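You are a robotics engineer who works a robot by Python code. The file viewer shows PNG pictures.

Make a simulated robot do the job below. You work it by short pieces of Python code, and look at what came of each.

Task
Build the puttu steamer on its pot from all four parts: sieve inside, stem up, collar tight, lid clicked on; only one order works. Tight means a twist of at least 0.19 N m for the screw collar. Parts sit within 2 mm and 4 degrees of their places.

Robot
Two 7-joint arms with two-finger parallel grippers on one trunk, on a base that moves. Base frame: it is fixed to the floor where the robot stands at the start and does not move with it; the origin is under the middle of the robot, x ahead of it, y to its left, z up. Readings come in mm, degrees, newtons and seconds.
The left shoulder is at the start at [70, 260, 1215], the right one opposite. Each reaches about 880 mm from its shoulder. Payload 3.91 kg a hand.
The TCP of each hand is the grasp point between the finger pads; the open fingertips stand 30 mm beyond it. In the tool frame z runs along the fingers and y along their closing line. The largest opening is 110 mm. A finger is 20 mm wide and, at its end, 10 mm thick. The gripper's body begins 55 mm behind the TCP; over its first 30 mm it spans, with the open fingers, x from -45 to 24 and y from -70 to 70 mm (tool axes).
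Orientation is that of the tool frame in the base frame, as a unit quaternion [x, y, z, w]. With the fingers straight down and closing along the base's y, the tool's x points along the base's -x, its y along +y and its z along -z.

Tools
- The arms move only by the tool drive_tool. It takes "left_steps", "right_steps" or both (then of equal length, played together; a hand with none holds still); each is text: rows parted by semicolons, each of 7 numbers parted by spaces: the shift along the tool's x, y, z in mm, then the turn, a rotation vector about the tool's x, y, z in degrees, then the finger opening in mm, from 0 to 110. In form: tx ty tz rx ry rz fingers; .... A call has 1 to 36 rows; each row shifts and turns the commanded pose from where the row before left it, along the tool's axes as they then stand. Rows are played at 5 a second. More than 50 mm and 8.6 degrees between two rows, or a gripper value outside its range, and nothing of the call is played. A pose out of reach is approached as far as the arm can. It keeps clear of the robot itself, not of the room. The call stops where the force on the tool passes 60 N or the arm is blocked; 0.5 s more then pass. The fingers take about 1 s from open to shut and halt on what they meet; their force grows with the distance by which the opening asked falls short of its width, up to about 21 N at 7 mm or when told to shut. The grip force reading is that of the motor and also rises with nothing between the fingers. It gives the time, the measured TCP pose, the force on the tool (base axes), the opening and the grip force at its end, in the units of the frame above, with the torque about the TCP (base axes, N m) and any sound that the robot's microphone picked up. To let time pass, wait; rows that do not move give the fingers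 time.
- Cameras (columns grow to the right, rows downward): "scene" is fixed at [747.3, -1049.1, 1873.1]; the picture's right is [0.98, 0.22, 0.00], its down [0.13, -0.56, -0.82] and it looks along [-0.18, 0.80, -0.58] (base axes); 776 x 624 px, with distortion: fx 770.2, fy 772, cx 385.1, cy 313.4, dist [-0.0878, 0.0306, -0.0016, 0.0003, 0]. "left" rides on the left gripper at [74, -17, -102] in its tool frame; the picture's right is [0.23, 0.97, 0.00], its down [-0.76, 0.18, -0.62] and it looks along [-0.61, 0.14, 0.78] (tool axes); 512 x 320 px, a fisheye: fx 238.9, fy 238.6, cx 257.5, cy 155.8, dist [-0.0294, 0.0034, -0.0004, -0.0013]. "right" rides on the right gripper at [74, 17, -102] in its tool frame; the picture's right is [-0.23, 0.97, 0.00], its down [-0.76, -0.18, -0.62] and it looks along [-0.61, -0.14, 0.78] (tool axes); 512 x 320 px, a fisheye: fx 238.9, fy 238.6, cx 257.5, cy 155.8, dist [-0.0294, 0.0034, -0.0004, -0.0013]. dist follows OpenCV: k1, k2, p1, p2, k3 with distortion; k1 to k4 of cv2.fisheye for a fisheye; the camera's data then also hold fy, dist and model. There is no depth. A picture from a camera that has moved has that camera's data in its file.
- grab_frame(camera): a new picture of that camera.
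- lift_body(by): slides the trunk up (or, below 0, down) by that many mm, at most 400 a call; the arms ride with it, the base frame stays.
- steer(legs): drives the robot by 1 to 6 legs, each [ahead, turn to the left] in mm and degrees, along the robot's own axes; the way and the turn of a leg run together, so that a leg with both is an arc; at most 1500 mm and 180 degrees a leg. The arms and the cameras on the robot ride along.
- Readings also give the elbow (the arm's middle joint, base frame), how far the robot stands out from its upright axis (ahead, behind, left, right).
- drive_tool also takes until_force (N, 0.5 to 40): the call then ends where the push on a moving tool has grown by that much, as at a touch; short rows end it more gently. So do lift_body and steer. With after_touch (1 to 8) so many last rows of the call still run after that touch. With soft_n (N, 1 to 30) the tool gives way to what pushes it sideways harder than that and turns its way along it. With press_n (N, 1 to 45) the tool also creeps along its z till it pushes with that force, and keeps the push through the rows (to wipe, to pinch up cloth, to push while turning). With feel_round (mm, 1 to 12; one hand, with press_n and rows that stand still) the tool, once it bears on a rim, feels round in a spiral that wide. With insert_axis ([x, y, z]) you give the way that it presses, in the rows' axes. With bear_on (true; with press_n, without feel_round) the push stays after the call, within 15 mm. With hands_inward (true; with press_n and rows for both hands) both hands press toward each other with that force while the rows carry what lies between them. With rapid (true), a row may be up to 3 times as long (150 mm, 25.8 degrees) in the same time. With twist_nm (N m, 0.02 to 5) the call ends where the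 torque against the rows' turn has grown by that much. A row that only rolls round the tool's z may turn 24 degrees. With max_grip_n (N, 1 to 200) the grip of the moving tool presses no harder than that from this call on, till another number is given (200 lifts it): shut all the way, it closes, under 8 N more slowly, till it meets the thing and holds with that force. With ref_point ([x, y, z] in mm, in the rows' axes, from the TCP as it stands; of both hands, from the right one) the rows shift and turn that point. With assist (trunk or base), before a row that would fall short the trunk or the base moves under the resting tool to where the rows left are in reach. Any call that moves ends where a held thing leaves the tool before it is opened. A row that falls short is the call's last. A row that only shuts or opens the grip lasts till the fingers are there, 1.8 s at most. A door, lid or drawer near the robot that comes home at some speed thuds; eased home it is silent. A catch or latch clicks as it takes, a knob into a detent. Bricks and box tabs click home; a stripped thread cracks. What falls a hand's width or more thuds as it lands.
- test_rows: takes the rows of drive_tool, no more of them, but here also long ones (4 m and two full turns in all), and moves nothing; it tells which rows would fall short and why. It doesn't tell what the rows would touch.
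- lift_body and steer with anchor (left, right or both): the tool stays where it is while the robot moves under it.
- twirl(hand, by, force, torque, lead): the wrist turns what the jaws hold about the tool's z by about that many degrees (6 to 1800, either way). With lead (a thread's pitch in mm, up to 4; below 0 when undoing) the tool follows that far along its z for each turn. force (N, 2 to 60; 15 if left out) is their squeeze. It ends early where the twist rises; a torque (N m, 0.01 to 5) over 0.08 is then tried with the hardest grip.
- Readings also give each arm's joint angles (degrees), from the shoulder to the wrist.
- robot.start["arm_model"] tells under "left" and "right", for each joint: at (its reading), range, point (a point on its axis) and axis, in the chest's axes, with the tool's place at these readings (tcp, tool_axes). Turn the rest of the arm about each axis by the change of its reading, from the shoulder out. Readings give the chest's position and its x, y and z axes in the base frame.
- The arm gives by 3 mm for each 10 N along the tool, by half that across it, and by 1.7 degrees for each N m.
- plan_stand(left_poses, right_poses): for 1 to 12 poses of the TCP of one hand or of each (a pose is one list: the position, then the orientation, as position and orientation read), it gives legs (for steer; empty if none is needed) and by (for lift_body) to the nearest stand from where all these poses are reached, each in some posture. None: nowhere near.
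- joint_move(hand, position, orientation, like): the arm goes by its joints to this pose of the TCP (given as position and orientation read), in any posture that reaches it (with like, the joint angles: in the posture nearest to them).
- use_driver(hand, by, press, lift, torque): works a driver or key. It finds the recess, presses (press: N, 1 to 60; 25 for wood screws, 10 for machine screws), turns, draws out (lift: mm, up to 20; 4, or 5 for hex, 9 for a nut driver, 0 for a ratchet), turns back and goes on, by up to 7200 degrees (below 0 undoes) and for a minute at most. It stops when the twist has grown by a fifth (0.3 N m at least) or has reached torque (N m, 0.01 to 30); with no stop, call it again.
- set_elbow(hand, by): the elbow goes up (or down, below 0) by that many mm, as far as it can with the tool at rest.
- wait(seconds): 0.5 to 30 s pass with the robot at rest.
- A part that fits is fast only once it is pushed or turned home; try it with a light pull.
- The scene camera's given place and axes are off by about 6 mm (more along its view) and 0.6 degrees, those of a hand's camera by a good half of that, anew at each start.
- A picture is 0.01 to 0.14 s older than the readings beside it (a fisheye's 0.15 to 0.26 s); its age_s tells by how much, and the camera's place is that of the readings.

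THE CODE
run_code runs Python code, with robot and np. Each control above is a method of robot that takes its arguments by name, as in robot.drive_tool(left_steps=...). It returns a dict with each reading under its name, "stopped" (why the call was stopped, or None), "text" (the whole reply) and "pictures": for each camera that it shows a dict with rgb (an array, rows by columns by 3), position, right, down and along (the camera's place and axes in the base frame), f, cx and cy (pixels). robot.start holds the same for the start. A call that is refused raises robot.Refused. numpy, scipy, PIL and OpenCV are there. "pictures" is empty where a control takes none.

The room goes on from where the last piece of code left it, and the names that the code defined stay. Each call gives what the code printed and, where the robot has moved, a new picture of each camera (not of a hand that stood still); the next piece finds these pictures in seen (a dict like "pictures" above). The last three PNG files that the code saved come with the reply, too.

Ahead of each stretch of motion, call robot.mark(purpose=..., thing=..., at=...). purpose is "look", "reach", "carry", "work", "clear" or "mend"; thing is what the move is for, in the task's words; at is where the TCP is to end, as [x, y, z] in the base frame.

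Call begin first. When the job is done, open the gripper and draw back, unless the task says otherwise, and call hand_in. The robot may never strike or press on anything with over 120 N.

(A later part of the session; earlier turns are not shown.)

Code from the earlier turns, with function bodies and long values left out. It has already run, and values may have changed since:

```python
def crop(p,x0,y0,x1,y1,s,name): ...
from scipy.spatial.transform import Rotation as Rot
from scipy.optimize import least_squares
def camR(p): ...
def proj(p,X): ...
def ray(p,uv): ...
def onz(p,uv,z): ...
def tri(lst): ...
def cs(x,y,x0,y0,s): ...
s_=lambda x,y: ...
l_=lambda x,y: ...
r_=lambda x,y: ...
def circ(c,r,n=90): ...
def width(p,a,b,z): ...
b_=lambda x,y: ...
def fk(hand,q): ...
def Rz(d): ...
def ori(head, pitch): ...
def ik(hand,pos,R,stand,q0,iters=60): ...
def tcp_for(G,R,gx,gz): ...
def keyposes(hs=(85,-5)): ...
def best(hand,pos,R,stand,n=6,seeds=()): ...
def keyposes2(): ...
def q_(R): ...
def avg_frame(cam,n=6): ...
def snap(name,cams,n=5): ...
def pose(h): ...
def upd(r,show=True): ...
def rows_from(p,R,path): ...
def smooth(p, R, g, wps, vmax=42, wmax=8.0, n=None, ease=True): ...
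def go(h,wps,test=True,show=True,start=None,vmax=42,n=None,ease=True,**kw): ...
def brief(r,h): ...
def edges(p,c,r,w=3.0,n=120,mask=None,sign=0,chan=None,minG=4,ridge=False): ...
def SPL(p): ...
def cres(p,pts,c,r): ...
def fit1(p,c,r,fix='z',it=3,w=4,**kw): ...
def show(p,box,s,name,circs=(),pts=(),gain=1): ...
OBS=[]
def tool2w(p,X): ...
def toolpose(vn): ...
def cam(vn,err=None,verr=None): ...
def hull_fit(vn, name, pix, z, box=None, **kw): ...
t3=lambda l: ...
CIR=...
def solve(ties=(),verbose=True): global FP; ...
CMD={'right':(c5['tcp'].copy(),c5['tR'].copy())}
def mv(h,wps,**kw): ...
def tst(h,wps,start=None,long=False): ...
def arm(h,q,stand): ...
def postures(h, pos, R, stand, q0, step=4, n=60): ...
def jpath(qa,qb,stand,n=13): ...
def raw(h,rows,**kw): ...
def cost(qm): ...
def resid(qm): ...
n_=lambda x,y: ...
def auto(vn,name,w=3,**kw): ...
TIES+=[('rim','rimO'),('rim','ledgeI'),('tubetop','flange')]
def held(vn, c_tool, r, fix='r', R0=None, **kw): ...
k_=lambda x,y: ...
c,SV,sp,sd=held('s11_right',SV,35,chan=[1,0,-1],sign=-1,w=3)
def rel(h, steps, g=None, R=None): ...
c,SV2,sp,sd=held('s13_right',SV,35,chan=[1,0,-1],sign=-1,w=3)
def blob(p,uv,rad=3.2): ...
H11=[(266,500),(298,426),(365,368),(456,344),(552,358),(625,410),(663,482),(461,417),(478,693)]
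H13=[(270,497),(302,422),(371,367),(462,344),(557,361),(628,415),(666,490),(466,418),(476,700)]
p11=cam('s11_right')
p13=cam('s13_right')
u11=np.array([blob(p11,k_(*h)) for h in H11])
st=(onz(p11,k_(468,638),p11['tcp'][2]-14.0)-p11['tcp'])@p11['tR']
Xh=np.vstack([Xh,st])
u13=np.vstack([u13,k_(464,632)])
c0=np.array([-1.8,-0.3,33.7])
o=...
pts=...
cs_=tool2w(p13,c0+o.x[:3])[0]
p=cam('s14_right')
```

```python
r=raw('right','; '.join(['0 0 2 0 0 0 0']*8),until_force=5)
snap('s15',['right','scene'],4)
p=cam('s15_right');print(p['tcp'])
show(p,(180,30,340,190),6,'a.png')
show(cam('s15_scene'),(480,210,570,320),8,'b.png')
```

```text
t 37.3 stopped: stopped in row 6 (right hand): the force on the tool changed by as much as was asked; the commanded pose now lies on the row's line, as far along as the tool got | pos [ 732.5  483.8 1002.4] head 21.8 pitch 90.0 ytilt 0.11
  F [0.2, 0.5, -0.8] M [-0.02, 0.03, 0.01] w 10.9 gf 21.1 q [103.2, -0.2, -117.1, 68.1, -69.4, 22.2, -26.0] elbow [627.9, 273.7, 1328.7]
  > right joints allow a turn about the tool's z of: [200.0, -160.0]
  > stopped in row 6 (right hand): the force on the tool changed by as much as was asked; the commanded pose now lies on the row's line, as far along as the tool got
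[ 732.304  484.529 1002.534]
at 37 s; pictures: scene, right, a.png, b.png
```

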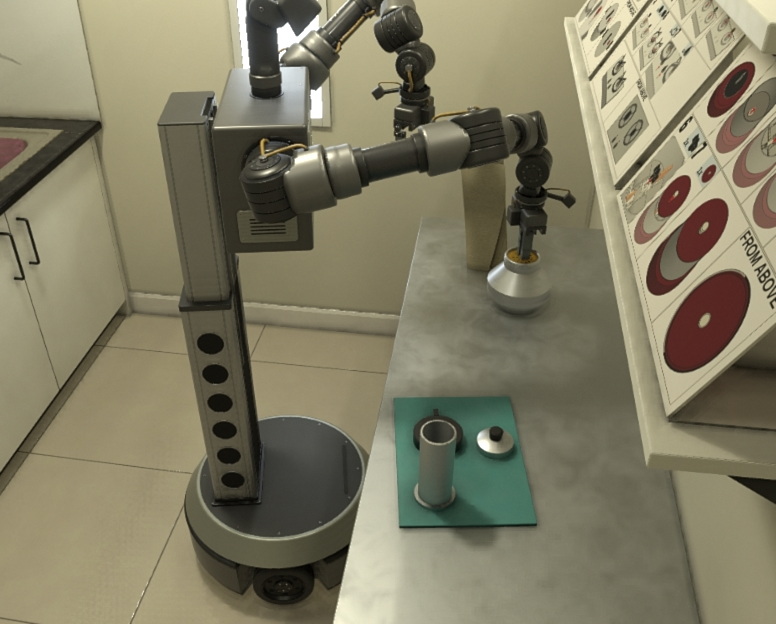

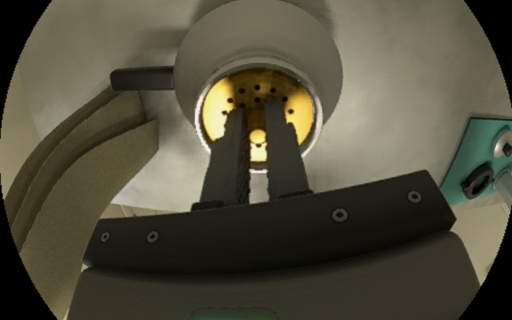

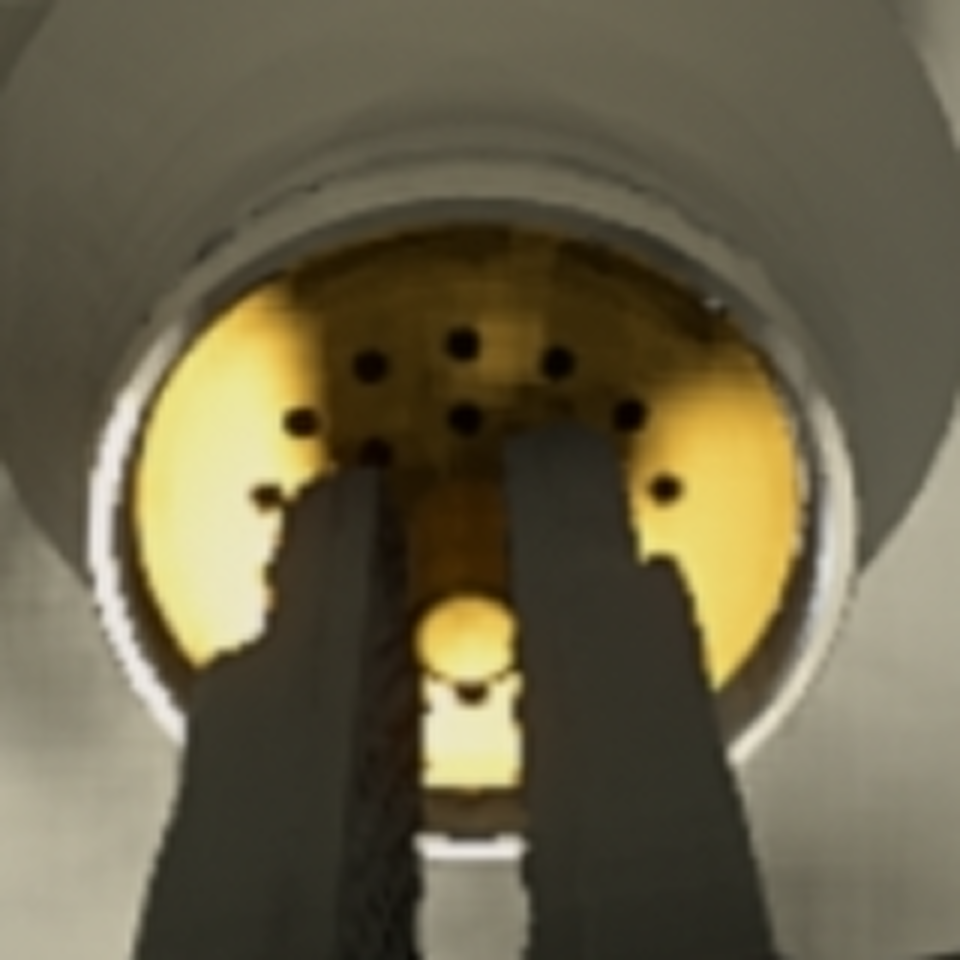

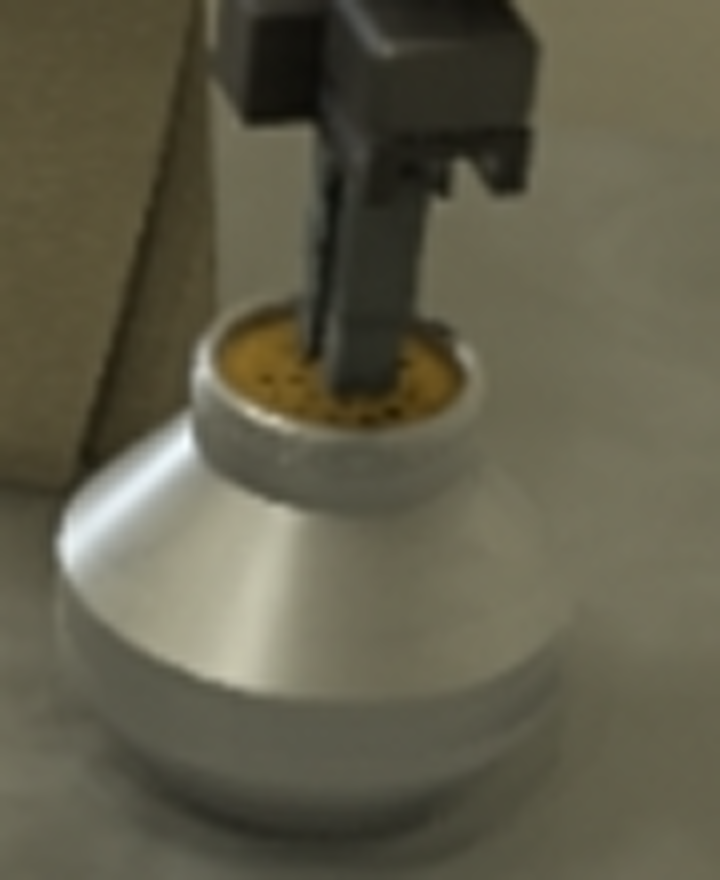

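```python
p=cam('s15_right')
pts=hull_fit('s15_right','rimO',[k_(88,520),k_(470,198),k_(857,520),k_(760,742),k_(165,722),k_(470,859)],975.3,mask=lambda uv,a:(uv[1]<152 and (uv[0]<209 or uv[0]>304) and uv[1]>90) or (uv[1]<72) or (251<uv[0]<266))
u15=np.array([blob(p,k_(*h)) for h in [(266,496),(301,422),(370,367),(462,344),(558,362),(629,415),(665,489),(465,418)]])
Y=onz(p,u15[:7],p['tcp'][2]-33.5)[:,:2];s=np.linalg.lstsq(np.c_[2*Y,np.ones(7)],(Y**2).sum(1),rcond=None)[0];print('hole ring',s[:2],np.sqrt(s[2]+s[0]**2+s[1]**2))
c15=p['tcp'].copy();CMD['right']=(c15,p['tR'].copy())
TB=np.array([637.6,-153.5]);CO=np.array([621,-18.3]);LD=np.array([726.5,-13.1]);NK=np.array([730.5,483.9])
def seq(dz):
    W=[]
    A=lambda P_,R:W.append((np.array(P_,float)-[0,0,dz],R,30))
    A([732,484,1002+dz],ori(22,90));A([680,200,1085],ori(22,85));A([*TB,1065],ori(22,80));A([*TB,985],ori(22,80));A([*TB,1040],ori(22,80));A([690,200,1110],ori(22,80));A([*NK,1120],ori(22,80));A([*NK,1098],ori(22,80));A([*NK,1165],ori(22,75))
    R=ori(60,32);A([640,200,1100],ori(40,55));A(tcp_for([*CO,930],R,-3,23),R);A(tcp_for([*CO,866],R,-3,23),R);A(tcp_for([*CO,950],R,-3,23),R)
    R=ori(100,32);A(tcp_for([700,350,1140],R,-3,23),R);A(tcp_for([*NK,1140],R,-3,23),R);A(tcp_for([*NK,975],R,-3,23),R)
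    for h in(70,40,10,55,100,55,10):
        R=ori(h,32);A(tcp_for([*NK,975],R,-3,23),R)
    A([620,440,1010],ori(20,35));A([650,200,1000],ori(20,60));A([*LD,950],ori(20,70));A([*LD,905],ori(20,70));A([*LD,980],ori(20,70));A([700,350,1170],ori(22,70));A([*NK,1180],ori(22,70))
    return W
for dz in(0,50,90,130):
    W=seq(dz);print(dz,tst('right',W[:13],long=True));print('   ',tst('right',W,long=True) if False else '')
```

```text
s15_right rimO [729.5 483.3 975.3] 39.05 67 0.24
hole ring [731.008 483.822] 20.444681831331017
0 right hand would fall short: row 3, 4, 5, 6, 10, 11 (row 3: joint 3, 5 at its end (1 is at the shoulder); short by 132.0 mm and 2.0 degrees; another posture of the arm reaches the last pose; with assist the robot looks for a place from which the rows are in reach)
    
50 right hand would fall short: row 3, 4, 5, 6 (row 3: joint 3, 5 at its end (1 is at the shoulder); short by 102.0 mm and 1.0 degrees; another posture of the arm reaches the last pose; with assist the robot looks for a place from which the rows are in reach)
    
90 every row is in reach
    
130 every row is in reach
at 37 s; pictures: scene
```

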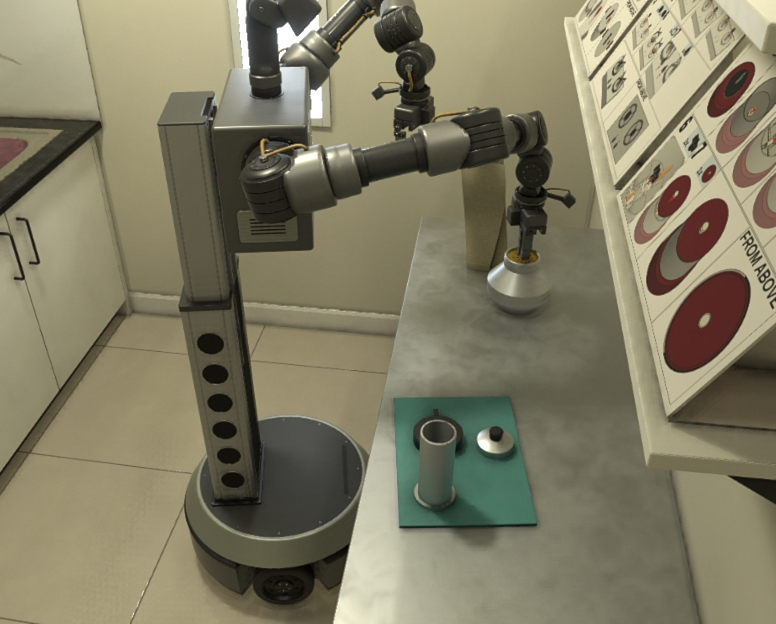

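```python
for dz in(90,105,125):
    W=seq(dz);print(dz,tst('right',[W[0],W[1]]+W[9:23],long=True));print('   ',tst('right',[W[0],W[1]]+W[24:],long=True))
```

```text
90 every row is in reach
    every row is in reach
105 every row is in reach
    every row is in reach
125 every row is in reach
    every row is in reach
at 37 s; pictures: scene
```

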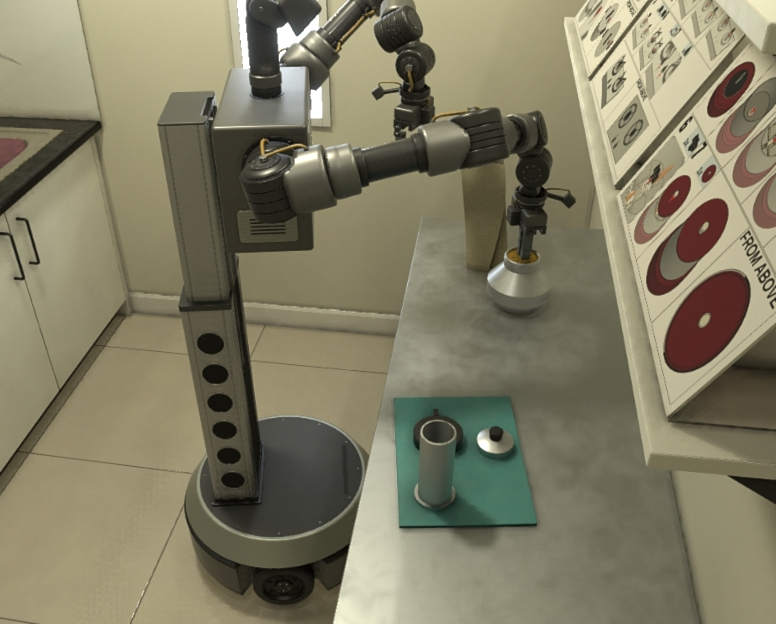

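```python
robot.mark(purpose='clear',thing='sieve',at=[732,484,1102])
r=raw('right','0 0 0 0 0 0 28')
r=upd(robot.lift_body(by=100),False);brief(r,'right');print(r['chest position'])
snap('s16',['right','scene','left'],5)
p=cam('s16_right');print(p['tcp'])
show(p,(200,10,320,130),8,'a.png')
show(cam('s16_scene'),(480,210,570,320),8,'b.png')
show(cam('s16_left'),(170,110,330,200),7,'c.png')
```

```text
t 38.1 stopped: None | pos [ 732.7  484.  1002.8] head 21.8 pitch 89.9 ytilt 0.13
  F [1.4, -0.1, -0.3] M [0.03, 0.01, 0.01] w 27.8 gf 0.0 q [103.3, -0.3, -117.1, 68.1, -69.5, 22.2, -26.0] elbow [627.4, 275.3, 1327.3]
  > right joints allow a turn about the tool's z of: [200.0, -160.0]
t 40.0 stopped: None | pos [ 732.8  484.3 1102.2] head 21.8 pitch 90.0 ytilt 0.11
  F [0.8, -0.1, 0.1] M [-0.01, -0.01, -0.02] w 27.8 gf 0.0 q [103.2, -0.2, -117.1, 68.2, -69.4, 22.1, -25.9] elbow [626.6, 276.0, 1427.0]
[139.3, 370.3, 1355.3]
[ 733.541  484.947 1101.811]
at 40 s; pictures: scene, right, left, a.png, b.png, c.png
```

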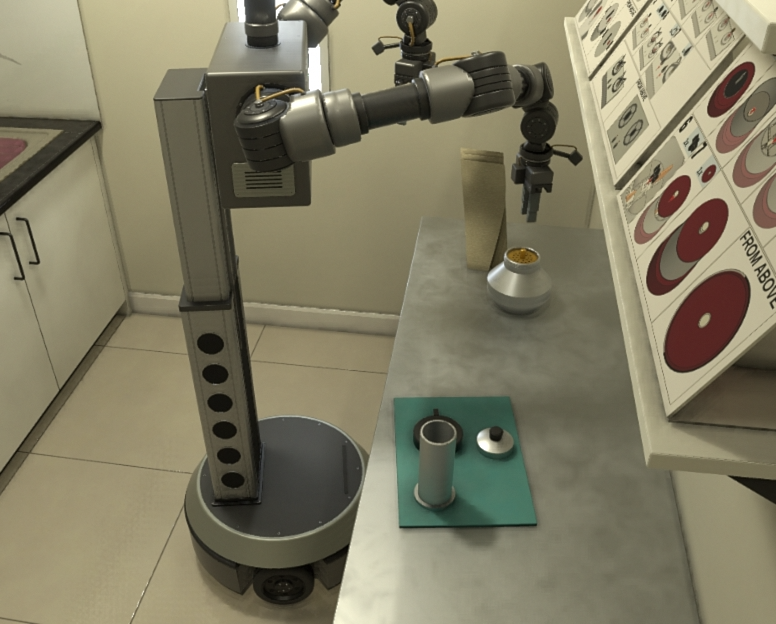

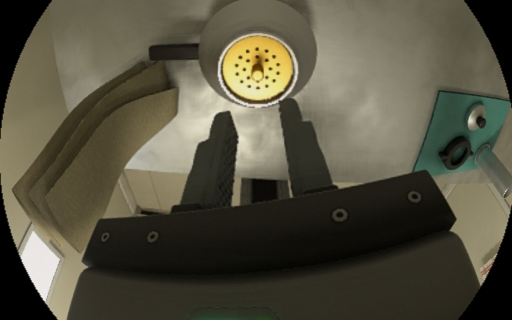

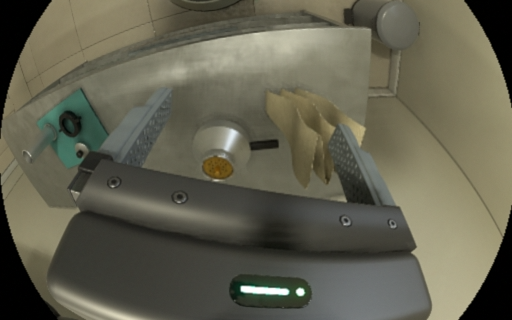

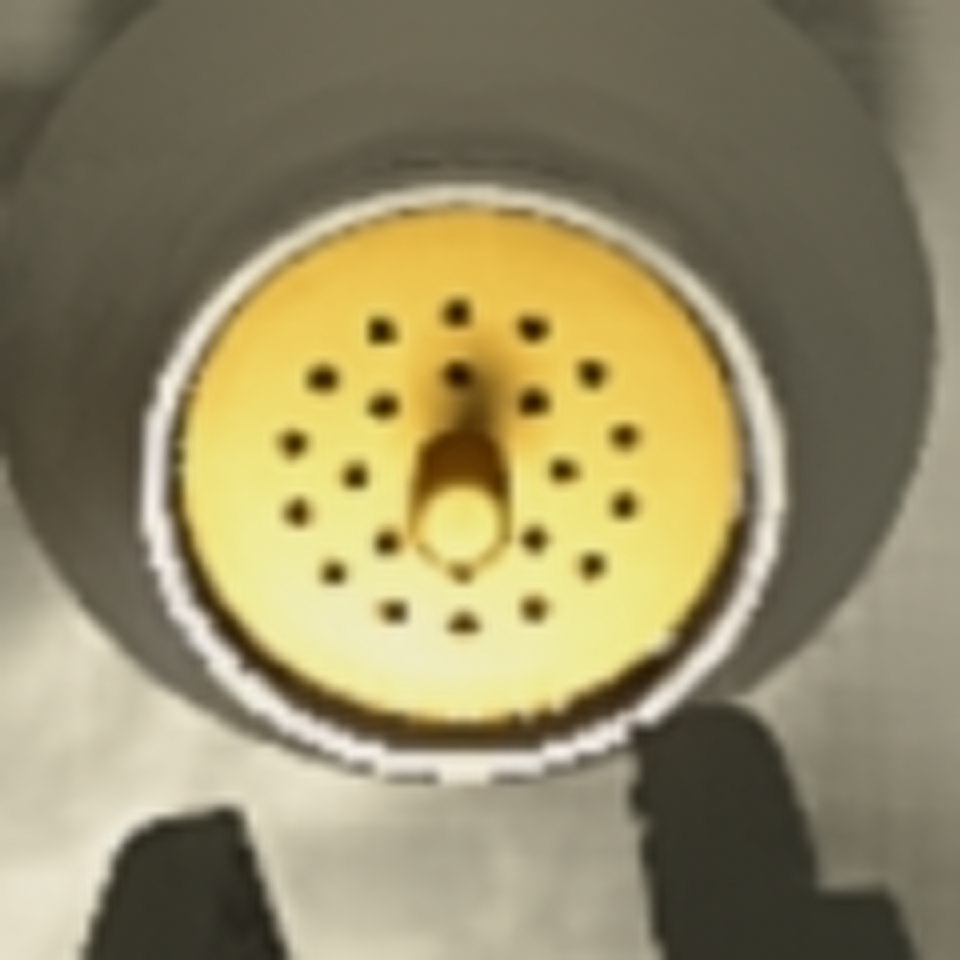

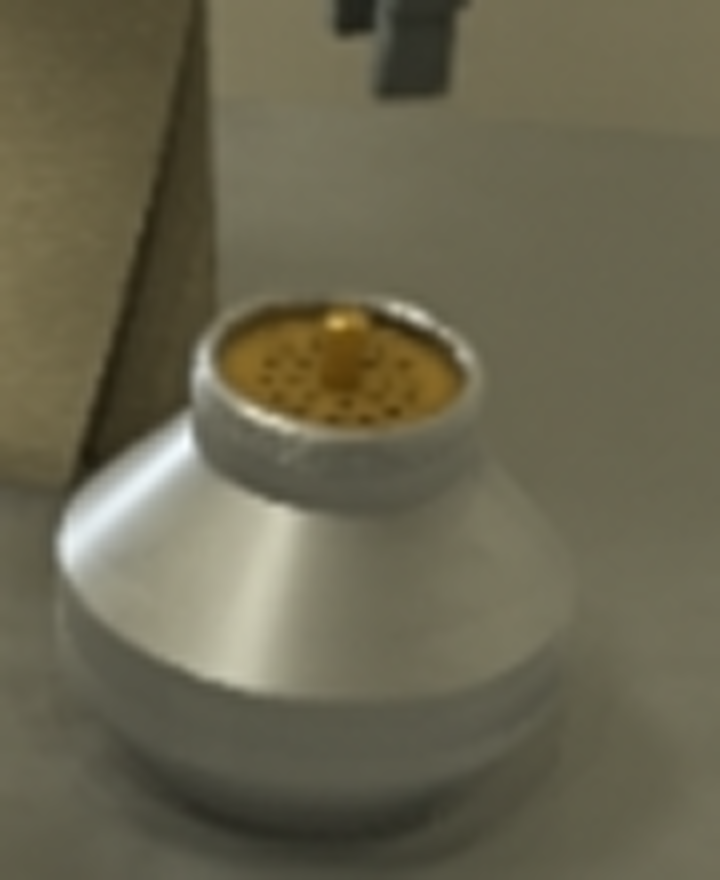

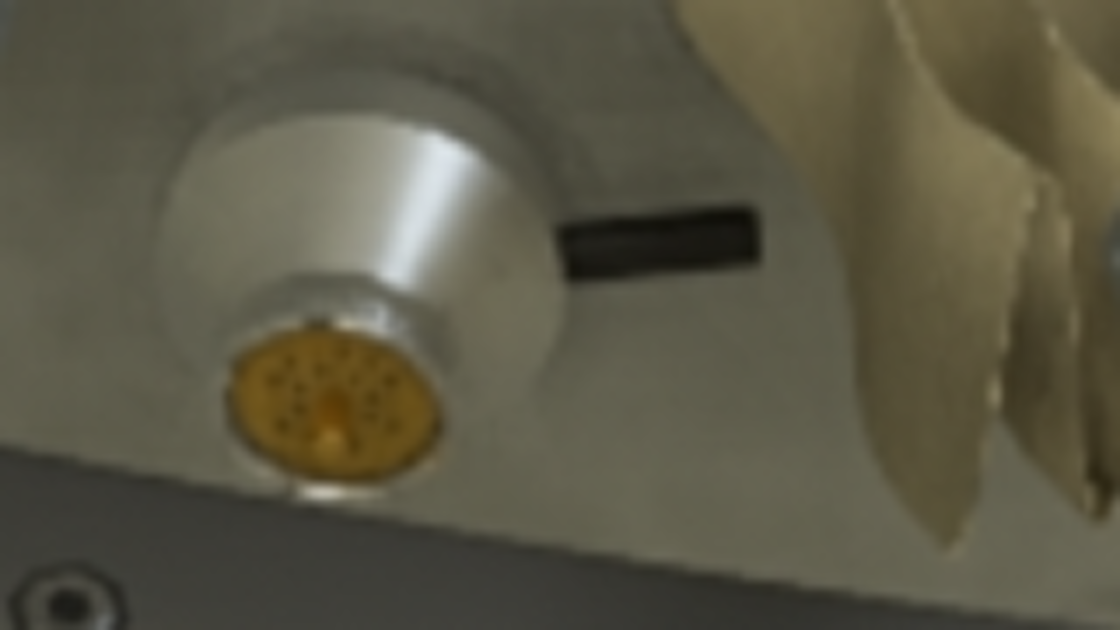

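```python
OBS[:]=[o for o in OBS if not(o[0] in('s11_right','s12_right','s13_right','s15_right'))]
A=[auto('s16_right','rim',ridge=True,w=1.5),auto('s16_right','lid',sign=-1,chan=[1,-.5,0],mask=lambda uv,a:uv[0]<476)]
p=cam('s16_right');m_=lambda x,y:cs(x,y,200,10,8)
uh=np.array([blob(p,m_(*h),2.0) for h in [(457,313),(533,328),(591,374),(624,436),(624,505),(592,566),(534,609),(463,622),(393,611),(333,572),(297,513),(293,443),(322,378),(381,330)]])
OBS.append(('s16_right','holes',uh));OBS.append(('s15_right','holes',u15[:7]));CIR['holes']=[731,484,968.7,20.4]
TIES+=[('rim','holes')]
solve(TIES)
show(cam('s16_right'),(200,10,320,130),8,'a.png',circs=[(CIR['rim'][:3],CIR['rim'][3])],pts=[A[0],uh])
print(cam('s16_right')['tcp'],cam('s15_right')['tcp'])
```

```text
s16_right rim [731.2 484.  973.9] 37.91 120 0.16
s16_right lid [728.7 -11.8 872.5] 33.5 58 0.11
  c s2_left rim 0.36
  c s8_right colI 0.35
  c s9_right colO 0.35
  c s9_right colI 0.34
  c s1_left rim 0.33
  p s0_scene m4 [-0.8 -0.1]
  p s0_right m4 [-1.  -0.4]
  p s4_right m4 [-0.9 -0.1]
  p s4_right m1 [ 0.8 -0. ]
  p s3_right m1 [-0.5  0.9]
  p s0_left knobtop [-1.1  0.6]
  p s9_right m2 [-0.9 -0.3]
  f s4_right -1 -1 [0.1 1.2]
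  f s0_right -1 -1 [-0.1  0.9]
  f s0_left -1 -1 [-0. -1.]
scene [-5.38  4.31 -3.49 -0.1  -0.57 -0.14] [2.92 1.88 3.35 0.1  0.11 0.12]
left [ 1.51  1.74 -3.5   0.24  0.14  0.07] [0.56 0.36 0.89 0.13 0.08 0.08]
right [-3.98 -0.94  5.83  0.14 -0.21  0.08] [0.43 0.24 0.89 0.09 0.07 0.06]
finger [ 0.927  9.489 29.717]
sieve [ 744.42 -103.54  860.02   34.96] [0.4 0.3 1.  0.1]
lid [726.57 -13.18 872.55  33.36] [0.4 0.3 1.  0.1]
knobtop [726.42 -13.23 897.91   9.37] [0.4 0.3 1.  0.1]
stemtop [ 744.36 -103.41  880.25    4.69] [0.4 0.3 1.1 0.1]
colO [621.1  -18.28 877.3   43.96] [0.5 0.3 1.  0.1]
colI [621.   -18.38 877.34  29.67] [0.5 0.3 1.1 0.1]
tubetop [ 637.73 -153.52 1006.99   27.11] [0.4 0.4 1.  0.1]
rim [730.14 483.87 973.41  38.35] [0.6 0.4 1.1 0.2]
rimO [730.18 483.9  973.51  39.55] [0.6 0.4 1.2 0.2]
ledgeI [730.18 483.9  963.41  29.2 ] [0.6 0.4 1.2 0.2]
flange [ 637.59 -153.52  864.71   35.16] [0.4 0.4 1.1 0.2]
holes [730.17 483.96 965.83  21.08] [0.6 0.4 1.5 0.2]
m1 [519.3  79.9 855.6]
m2 [ 592.8 -230.4  855.7]
m3 [ 814.6 -177.4  855.6]
m4 [740.  132.7 855.4]
[ 732.965  484.871 1102.729] [ 733.268  484.928 1002.32 ]
at 40 s; pictures: a.png
```

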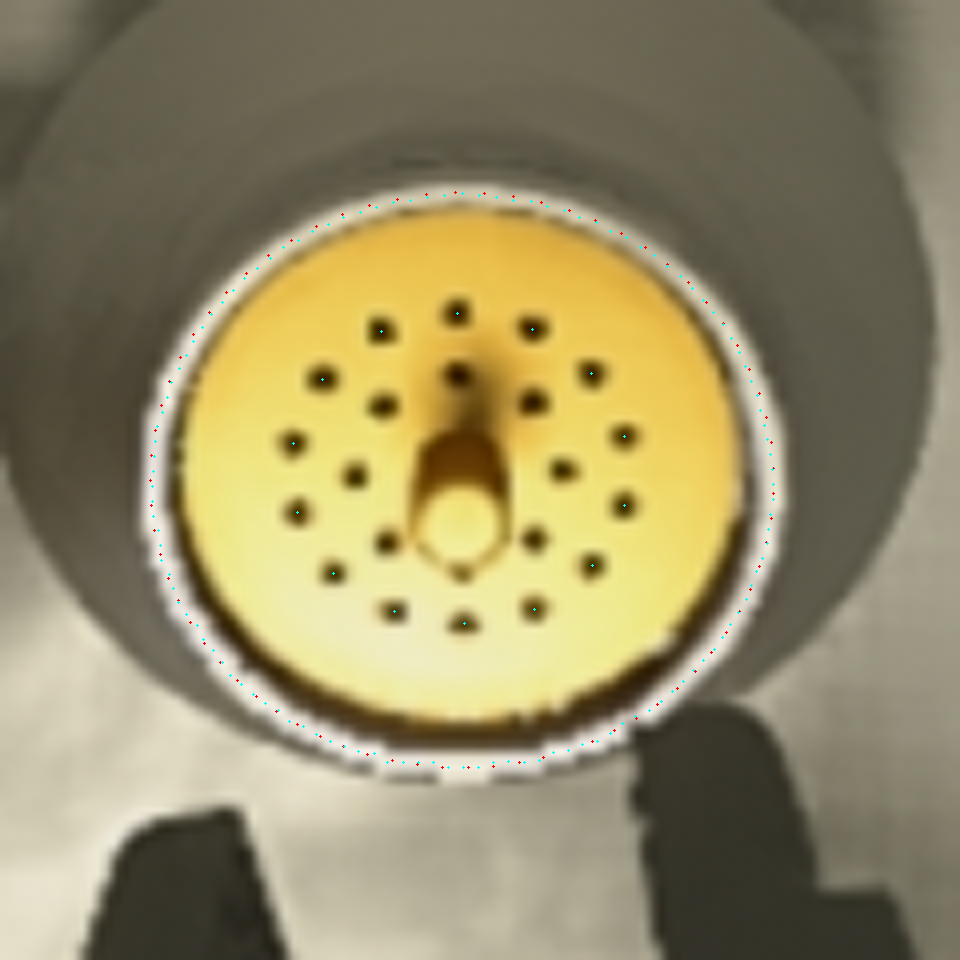

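```python
NK=np.array([730.2,483.9]);TB=np.array([637.65,-153.5])
c16=cam('s16_right');CMD['right']=(c16['tcp'].copy(),c16['tR'].copy())
for pit in(90,86,83,80):
    R=ori(22,pit)
    W=[([700,200,1085],R,60),([650,-110,1062],R,85),([*TB,1045],R,85),([*TB,985],R,85),([*TB,1010],R,0),([690,150,1090],R,0),([725,420,1120],R,0),([*NK,1115],R,0),([*NK,1096],R,0)]
    print(pit,tst('right',W,long=True))
```

```text
90 every row is in reach
86 every row is in reach
83 every row is in reach
80 every row is in reach
at 40 s; pictures: scene
```

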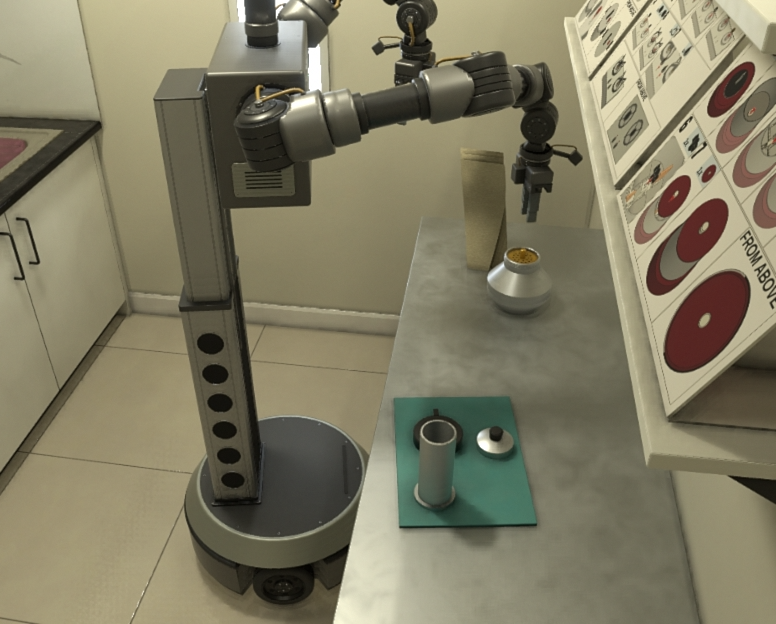

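```python
R=ori(22,90)
robot.mark(purpose='reach',thing='tube',at=[*TB,984])
r=mv('right',[([700,200,1088],R,60),([646,-115,1070],R,88),([*TB,1048],R,88)])
snap('s17',['right'],3)
p=cam('s17_right');c,rr,pts,sd=fit1(p,CIR['tubetop'][:3],27.1,w=3,ridge=True);print(c,rr,len(pts),sd,(c-p['tcp'])@p['tR'],p['tcp'])
show(p,(130,0,400,220),4,'a.png',pts=[pts],circs=[(CIR['flange'][:3],35.2)])
```

```text
t 44.0 stopped: None | pos [ 639.1 -155.3 1047.7] head 22.5 pitch 89.9 ytilt -0.09
  F [0.5, -0.4, 0.0] M [-0.04, -0.01, 0.0] w 87.6 gf 0.0 q [117.1, 90.8, -125.3, 96.2, -81.6, -1.2, -90.5] elbow [414.5, -213.8, 1348.8]
  > right joints allow a turn about the tool's z of: [260.0, -80.0]
[ 638.042 -156.93  1006.995] 26.84864350872958 99 0.09818210082848357 [-2.155  1.302 41.115] [ 639.457 -154.978 1048.116]
at 44 s; pictures: scene, right, a.png
```

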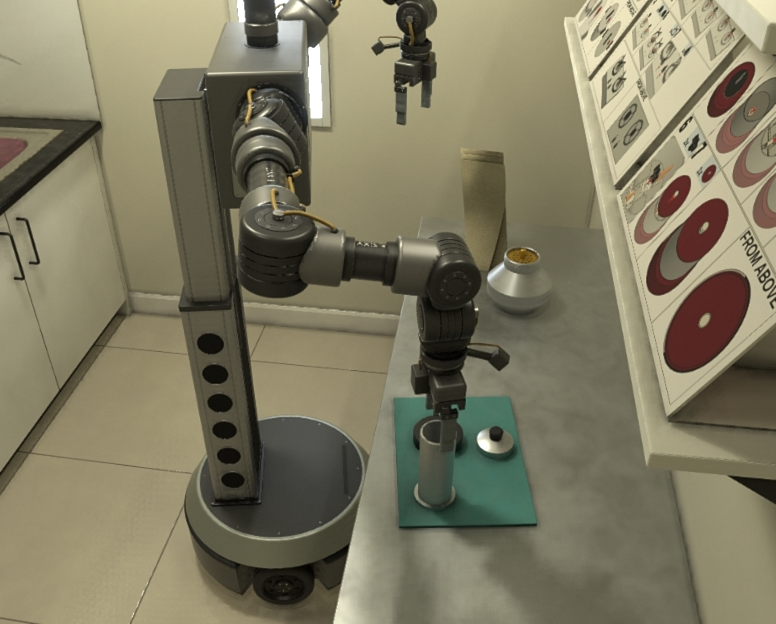

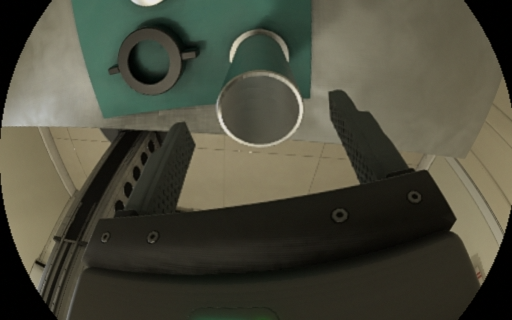

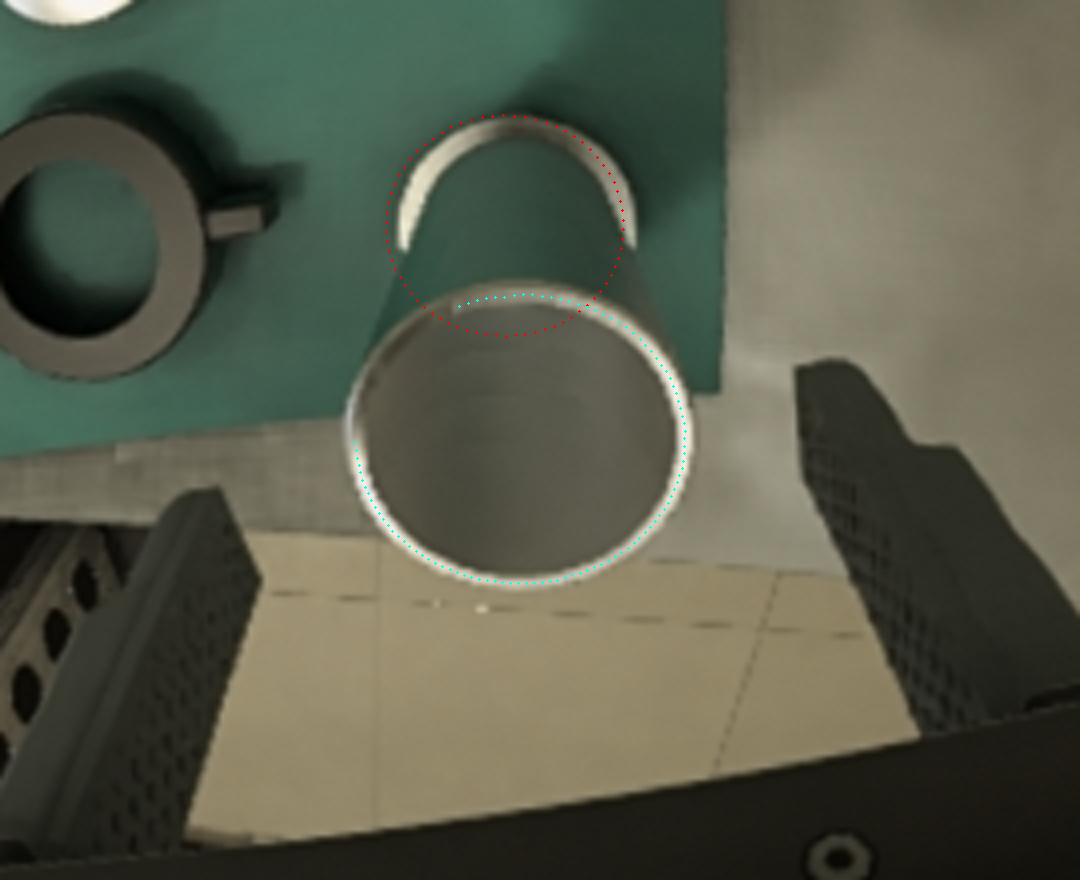

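```python
r=raw('right','-1.2 0.7 12 0 0 0 86; -1.0 0.6 22 0 0 0 82; 0 0 20 0 0 0 77; 0 0 10 0 0 0 72')
snap('s18',['right'],4)
p=cam('s18_right');print(p['tcp'])
c,rr,pts,sd=fit1(p,[638,-157,864.7],35.2,w=3,sign=-1,chan=[1,-.5,0],mask=lambda uv,a:uv[1]<75);print(c,rr,len(pts),sd,(c-p['tcp'])@p['tR'])
show(p,(150,20,380,230),5,'a.png',pts=[pts],circs=[([638,-157,1007],27)])
```

```text
t 45.1 stopped: None | pos [ 639.2 -156.2  981.3] head 22.4 pitch 90.2 ytilt -0.16
  F [0.7, -0.5, 0.9] M [0.0, 0.0, -0.02] w 72.1 gf 0.1 q [106.6, 87.1, -131.5, 92.8, -65.1, -0.3, -90.6] elbow [430.4, -204.7, 1346.9]
  > right joints allow a turn about the tool's z of: [260.0, -80.0]
[ 639.525 -156.35   981.183]
[ 639.096 -153.593  864.7  ] 34.60617897544377 62 0.11720029172343052 [  0.854  -2.462 116.487]
at 45 s; pictures: scene, right, a.png
```

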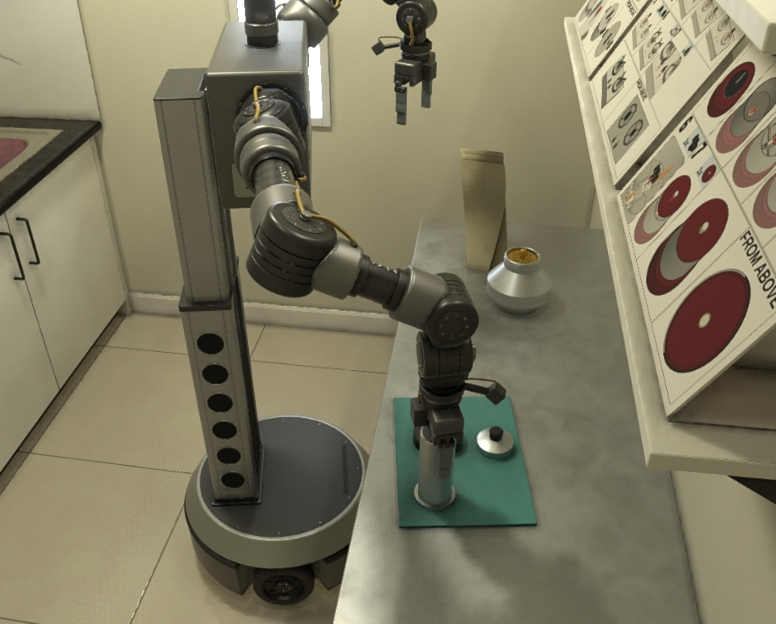

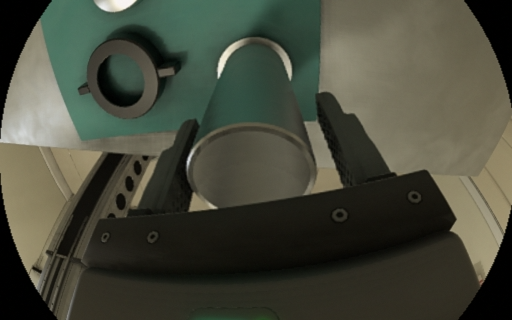

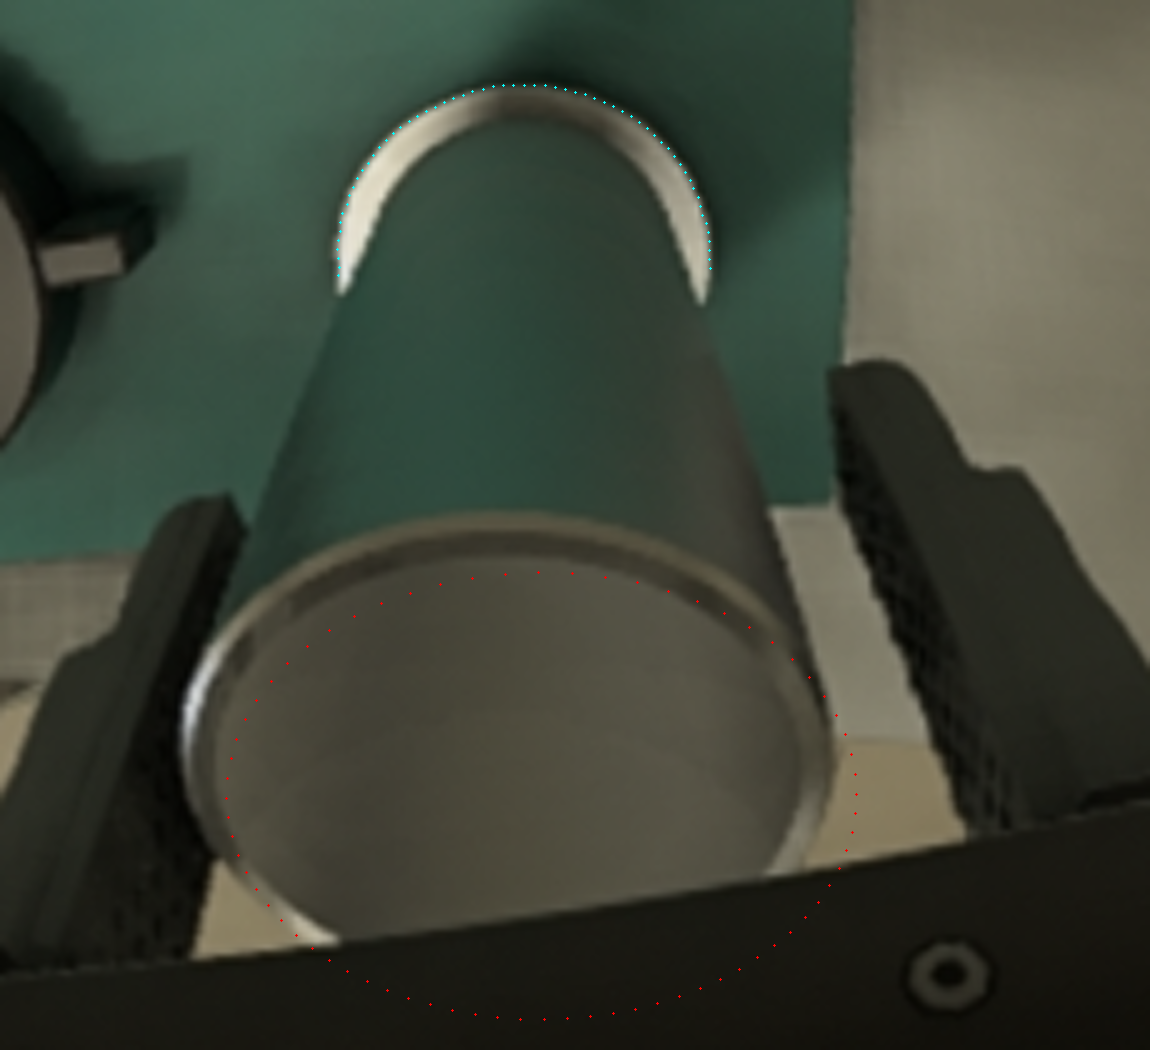

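```python
j_=lambda x,y:cs(x,y,150,20,5)
X=onz(p,[j_(182,740),j_(500,511),j_(836,760),j_(300,562),j_(720,592)],1006)[:,:2]
s=np.linalg.lstsq(np.c_[2*X,np.ones(len(X))],(X**2).sum(1),rcond=None)[0];print((np.r_[s[:2],1006]-p['tcp'])@p['tR'],np.sqrt(s[2]+s[0]**2+s[1]**2))
r=raw('right','1.2 -2.6 0 0 0 0 66; 0 0 0 0 0 0 0')
snap('s19',['right','scene'],4)
p=cam('s19_right');print(p['tcp'])
c,rr,pts,sd=fit1(p,[638,-154,864.7],35.2,w=3,sign=-1,chan=[1,-.5,0],mask=lambda uv,a:uv[1]<75);print(c,rr,len(pts),sd,(c-p['tcp'])@p['tR'])
FL=(c-p['tcp'])@p['tR'];FLr=rr
show(p,(150,20,380,230),5,'a.png',pts=[pts])
```

```text
[  2.399  -2.366 -24.816] 27.550159188311028
t 46.2 stopped: None | pos [ 639.  -153.5  981.6] head 22.4 pitch 90.0 ytilt 0.11
  F [-1.0, -0.7, -0.3] M [0.01, 0.02, 0.01] w 57.9 gf 20.9 q [106.3, 87.0, -131.4, 93.2, -64.9, -0.6, -89.9] elbow [432.8, -208.6, 1348.5]
  > right joints allow a turn about the tool's z of: [260.0, -80.0]
[ 638.76  -153.296  981.645]
[ 637.524 -153.577  864.7  ] 35.18965005435632 61 0.15632722550114259 [ -1.236  -0.338 116.945]
at 46 s; pictures: scene, right, a.png
```

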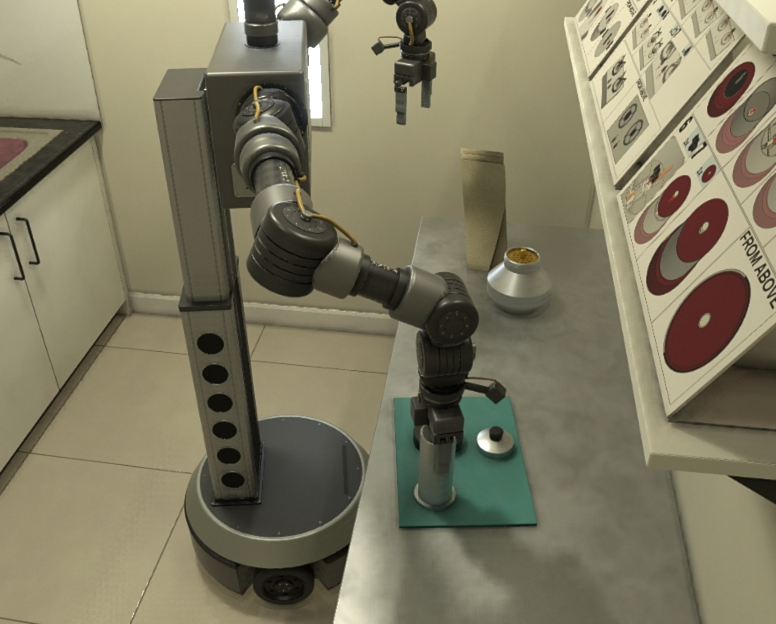

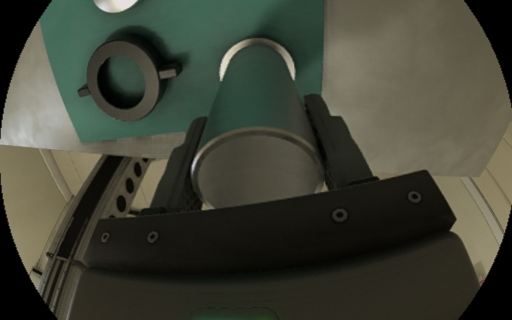

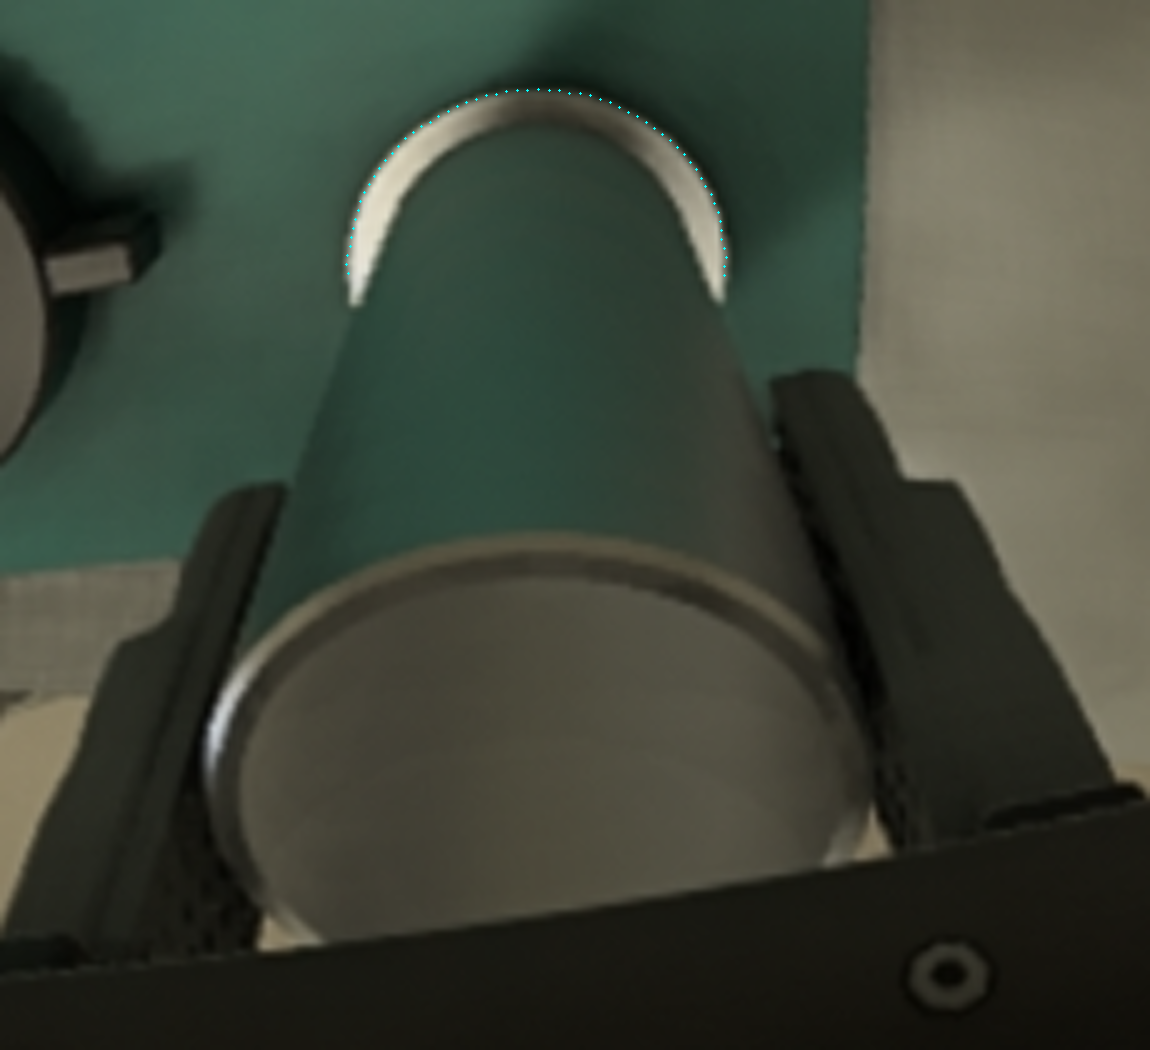

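```python
CMD['right']=(p['tcp'].copy(),p['tR'].copy())
R=ori(22.2,90);T0=np.r_[np.array([730.7,483.9])-(R@[FL[0],FL[1],0])[:2],0]
robot.mark(purpose='carry',thing='tube',at=[T0[0],T0[1],1094])
r=mv('right',[([638,-146,1025],R,0),([672,100,1090],R,0),([718,390,1124],R,0),(T0+[0,0,1124],R,0)])
r=mv('right',[(T0+[0,0,1106],R,0)],vmax=9,until_force=3)
snap('s20',['right','scene','left'],6)
p=cam('s20_right');print(p['tcp'])
show(p,(200,10,320,130),8,'a.png')
show(cam('s20_scene'),(480,180,570,320),7,'b.png')
show(cam('s20_left'),(170,110,290,200),9,'c.png')
```

```text
t 50.5 stopped: None | pos [ 733.3  482.2 1127.2] head 22.3 pitch 89.8 ytilt -0.32
  F [0.1, -1.1, -2.2] M [0.02, -0.01, -0.03] w 57.9 gf 21.3 q [104.7, 0.9, -114.2, 68.7, -72.5, 22.3, -27.5] elbow [626.9, 269.6, 1438.2]
  > right joints allow a turn about the tool's z of: [200.0, -160.0]
t 51.9 stopped: None | pos [ 731.8  484.6 1108.1] head 22.3 pitch 89.8 ytilt -0.32
  F [0.9, 0.2, -2.6] M [0.02, 0.05, 0.03] w 57.9 gf 20.9 q [102.8, 0.6, -114.6, 68.2, -71.4, 20.9, -27.3] elbow [627.9, 271.8, 1430.3]
  > right joints allow a turn about the tool's z of: [200.0, -160.0]
[ 732.205  485.122 1108.705]
at 52 s; pictures: scene, right, a.png, b.png, c.png
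```

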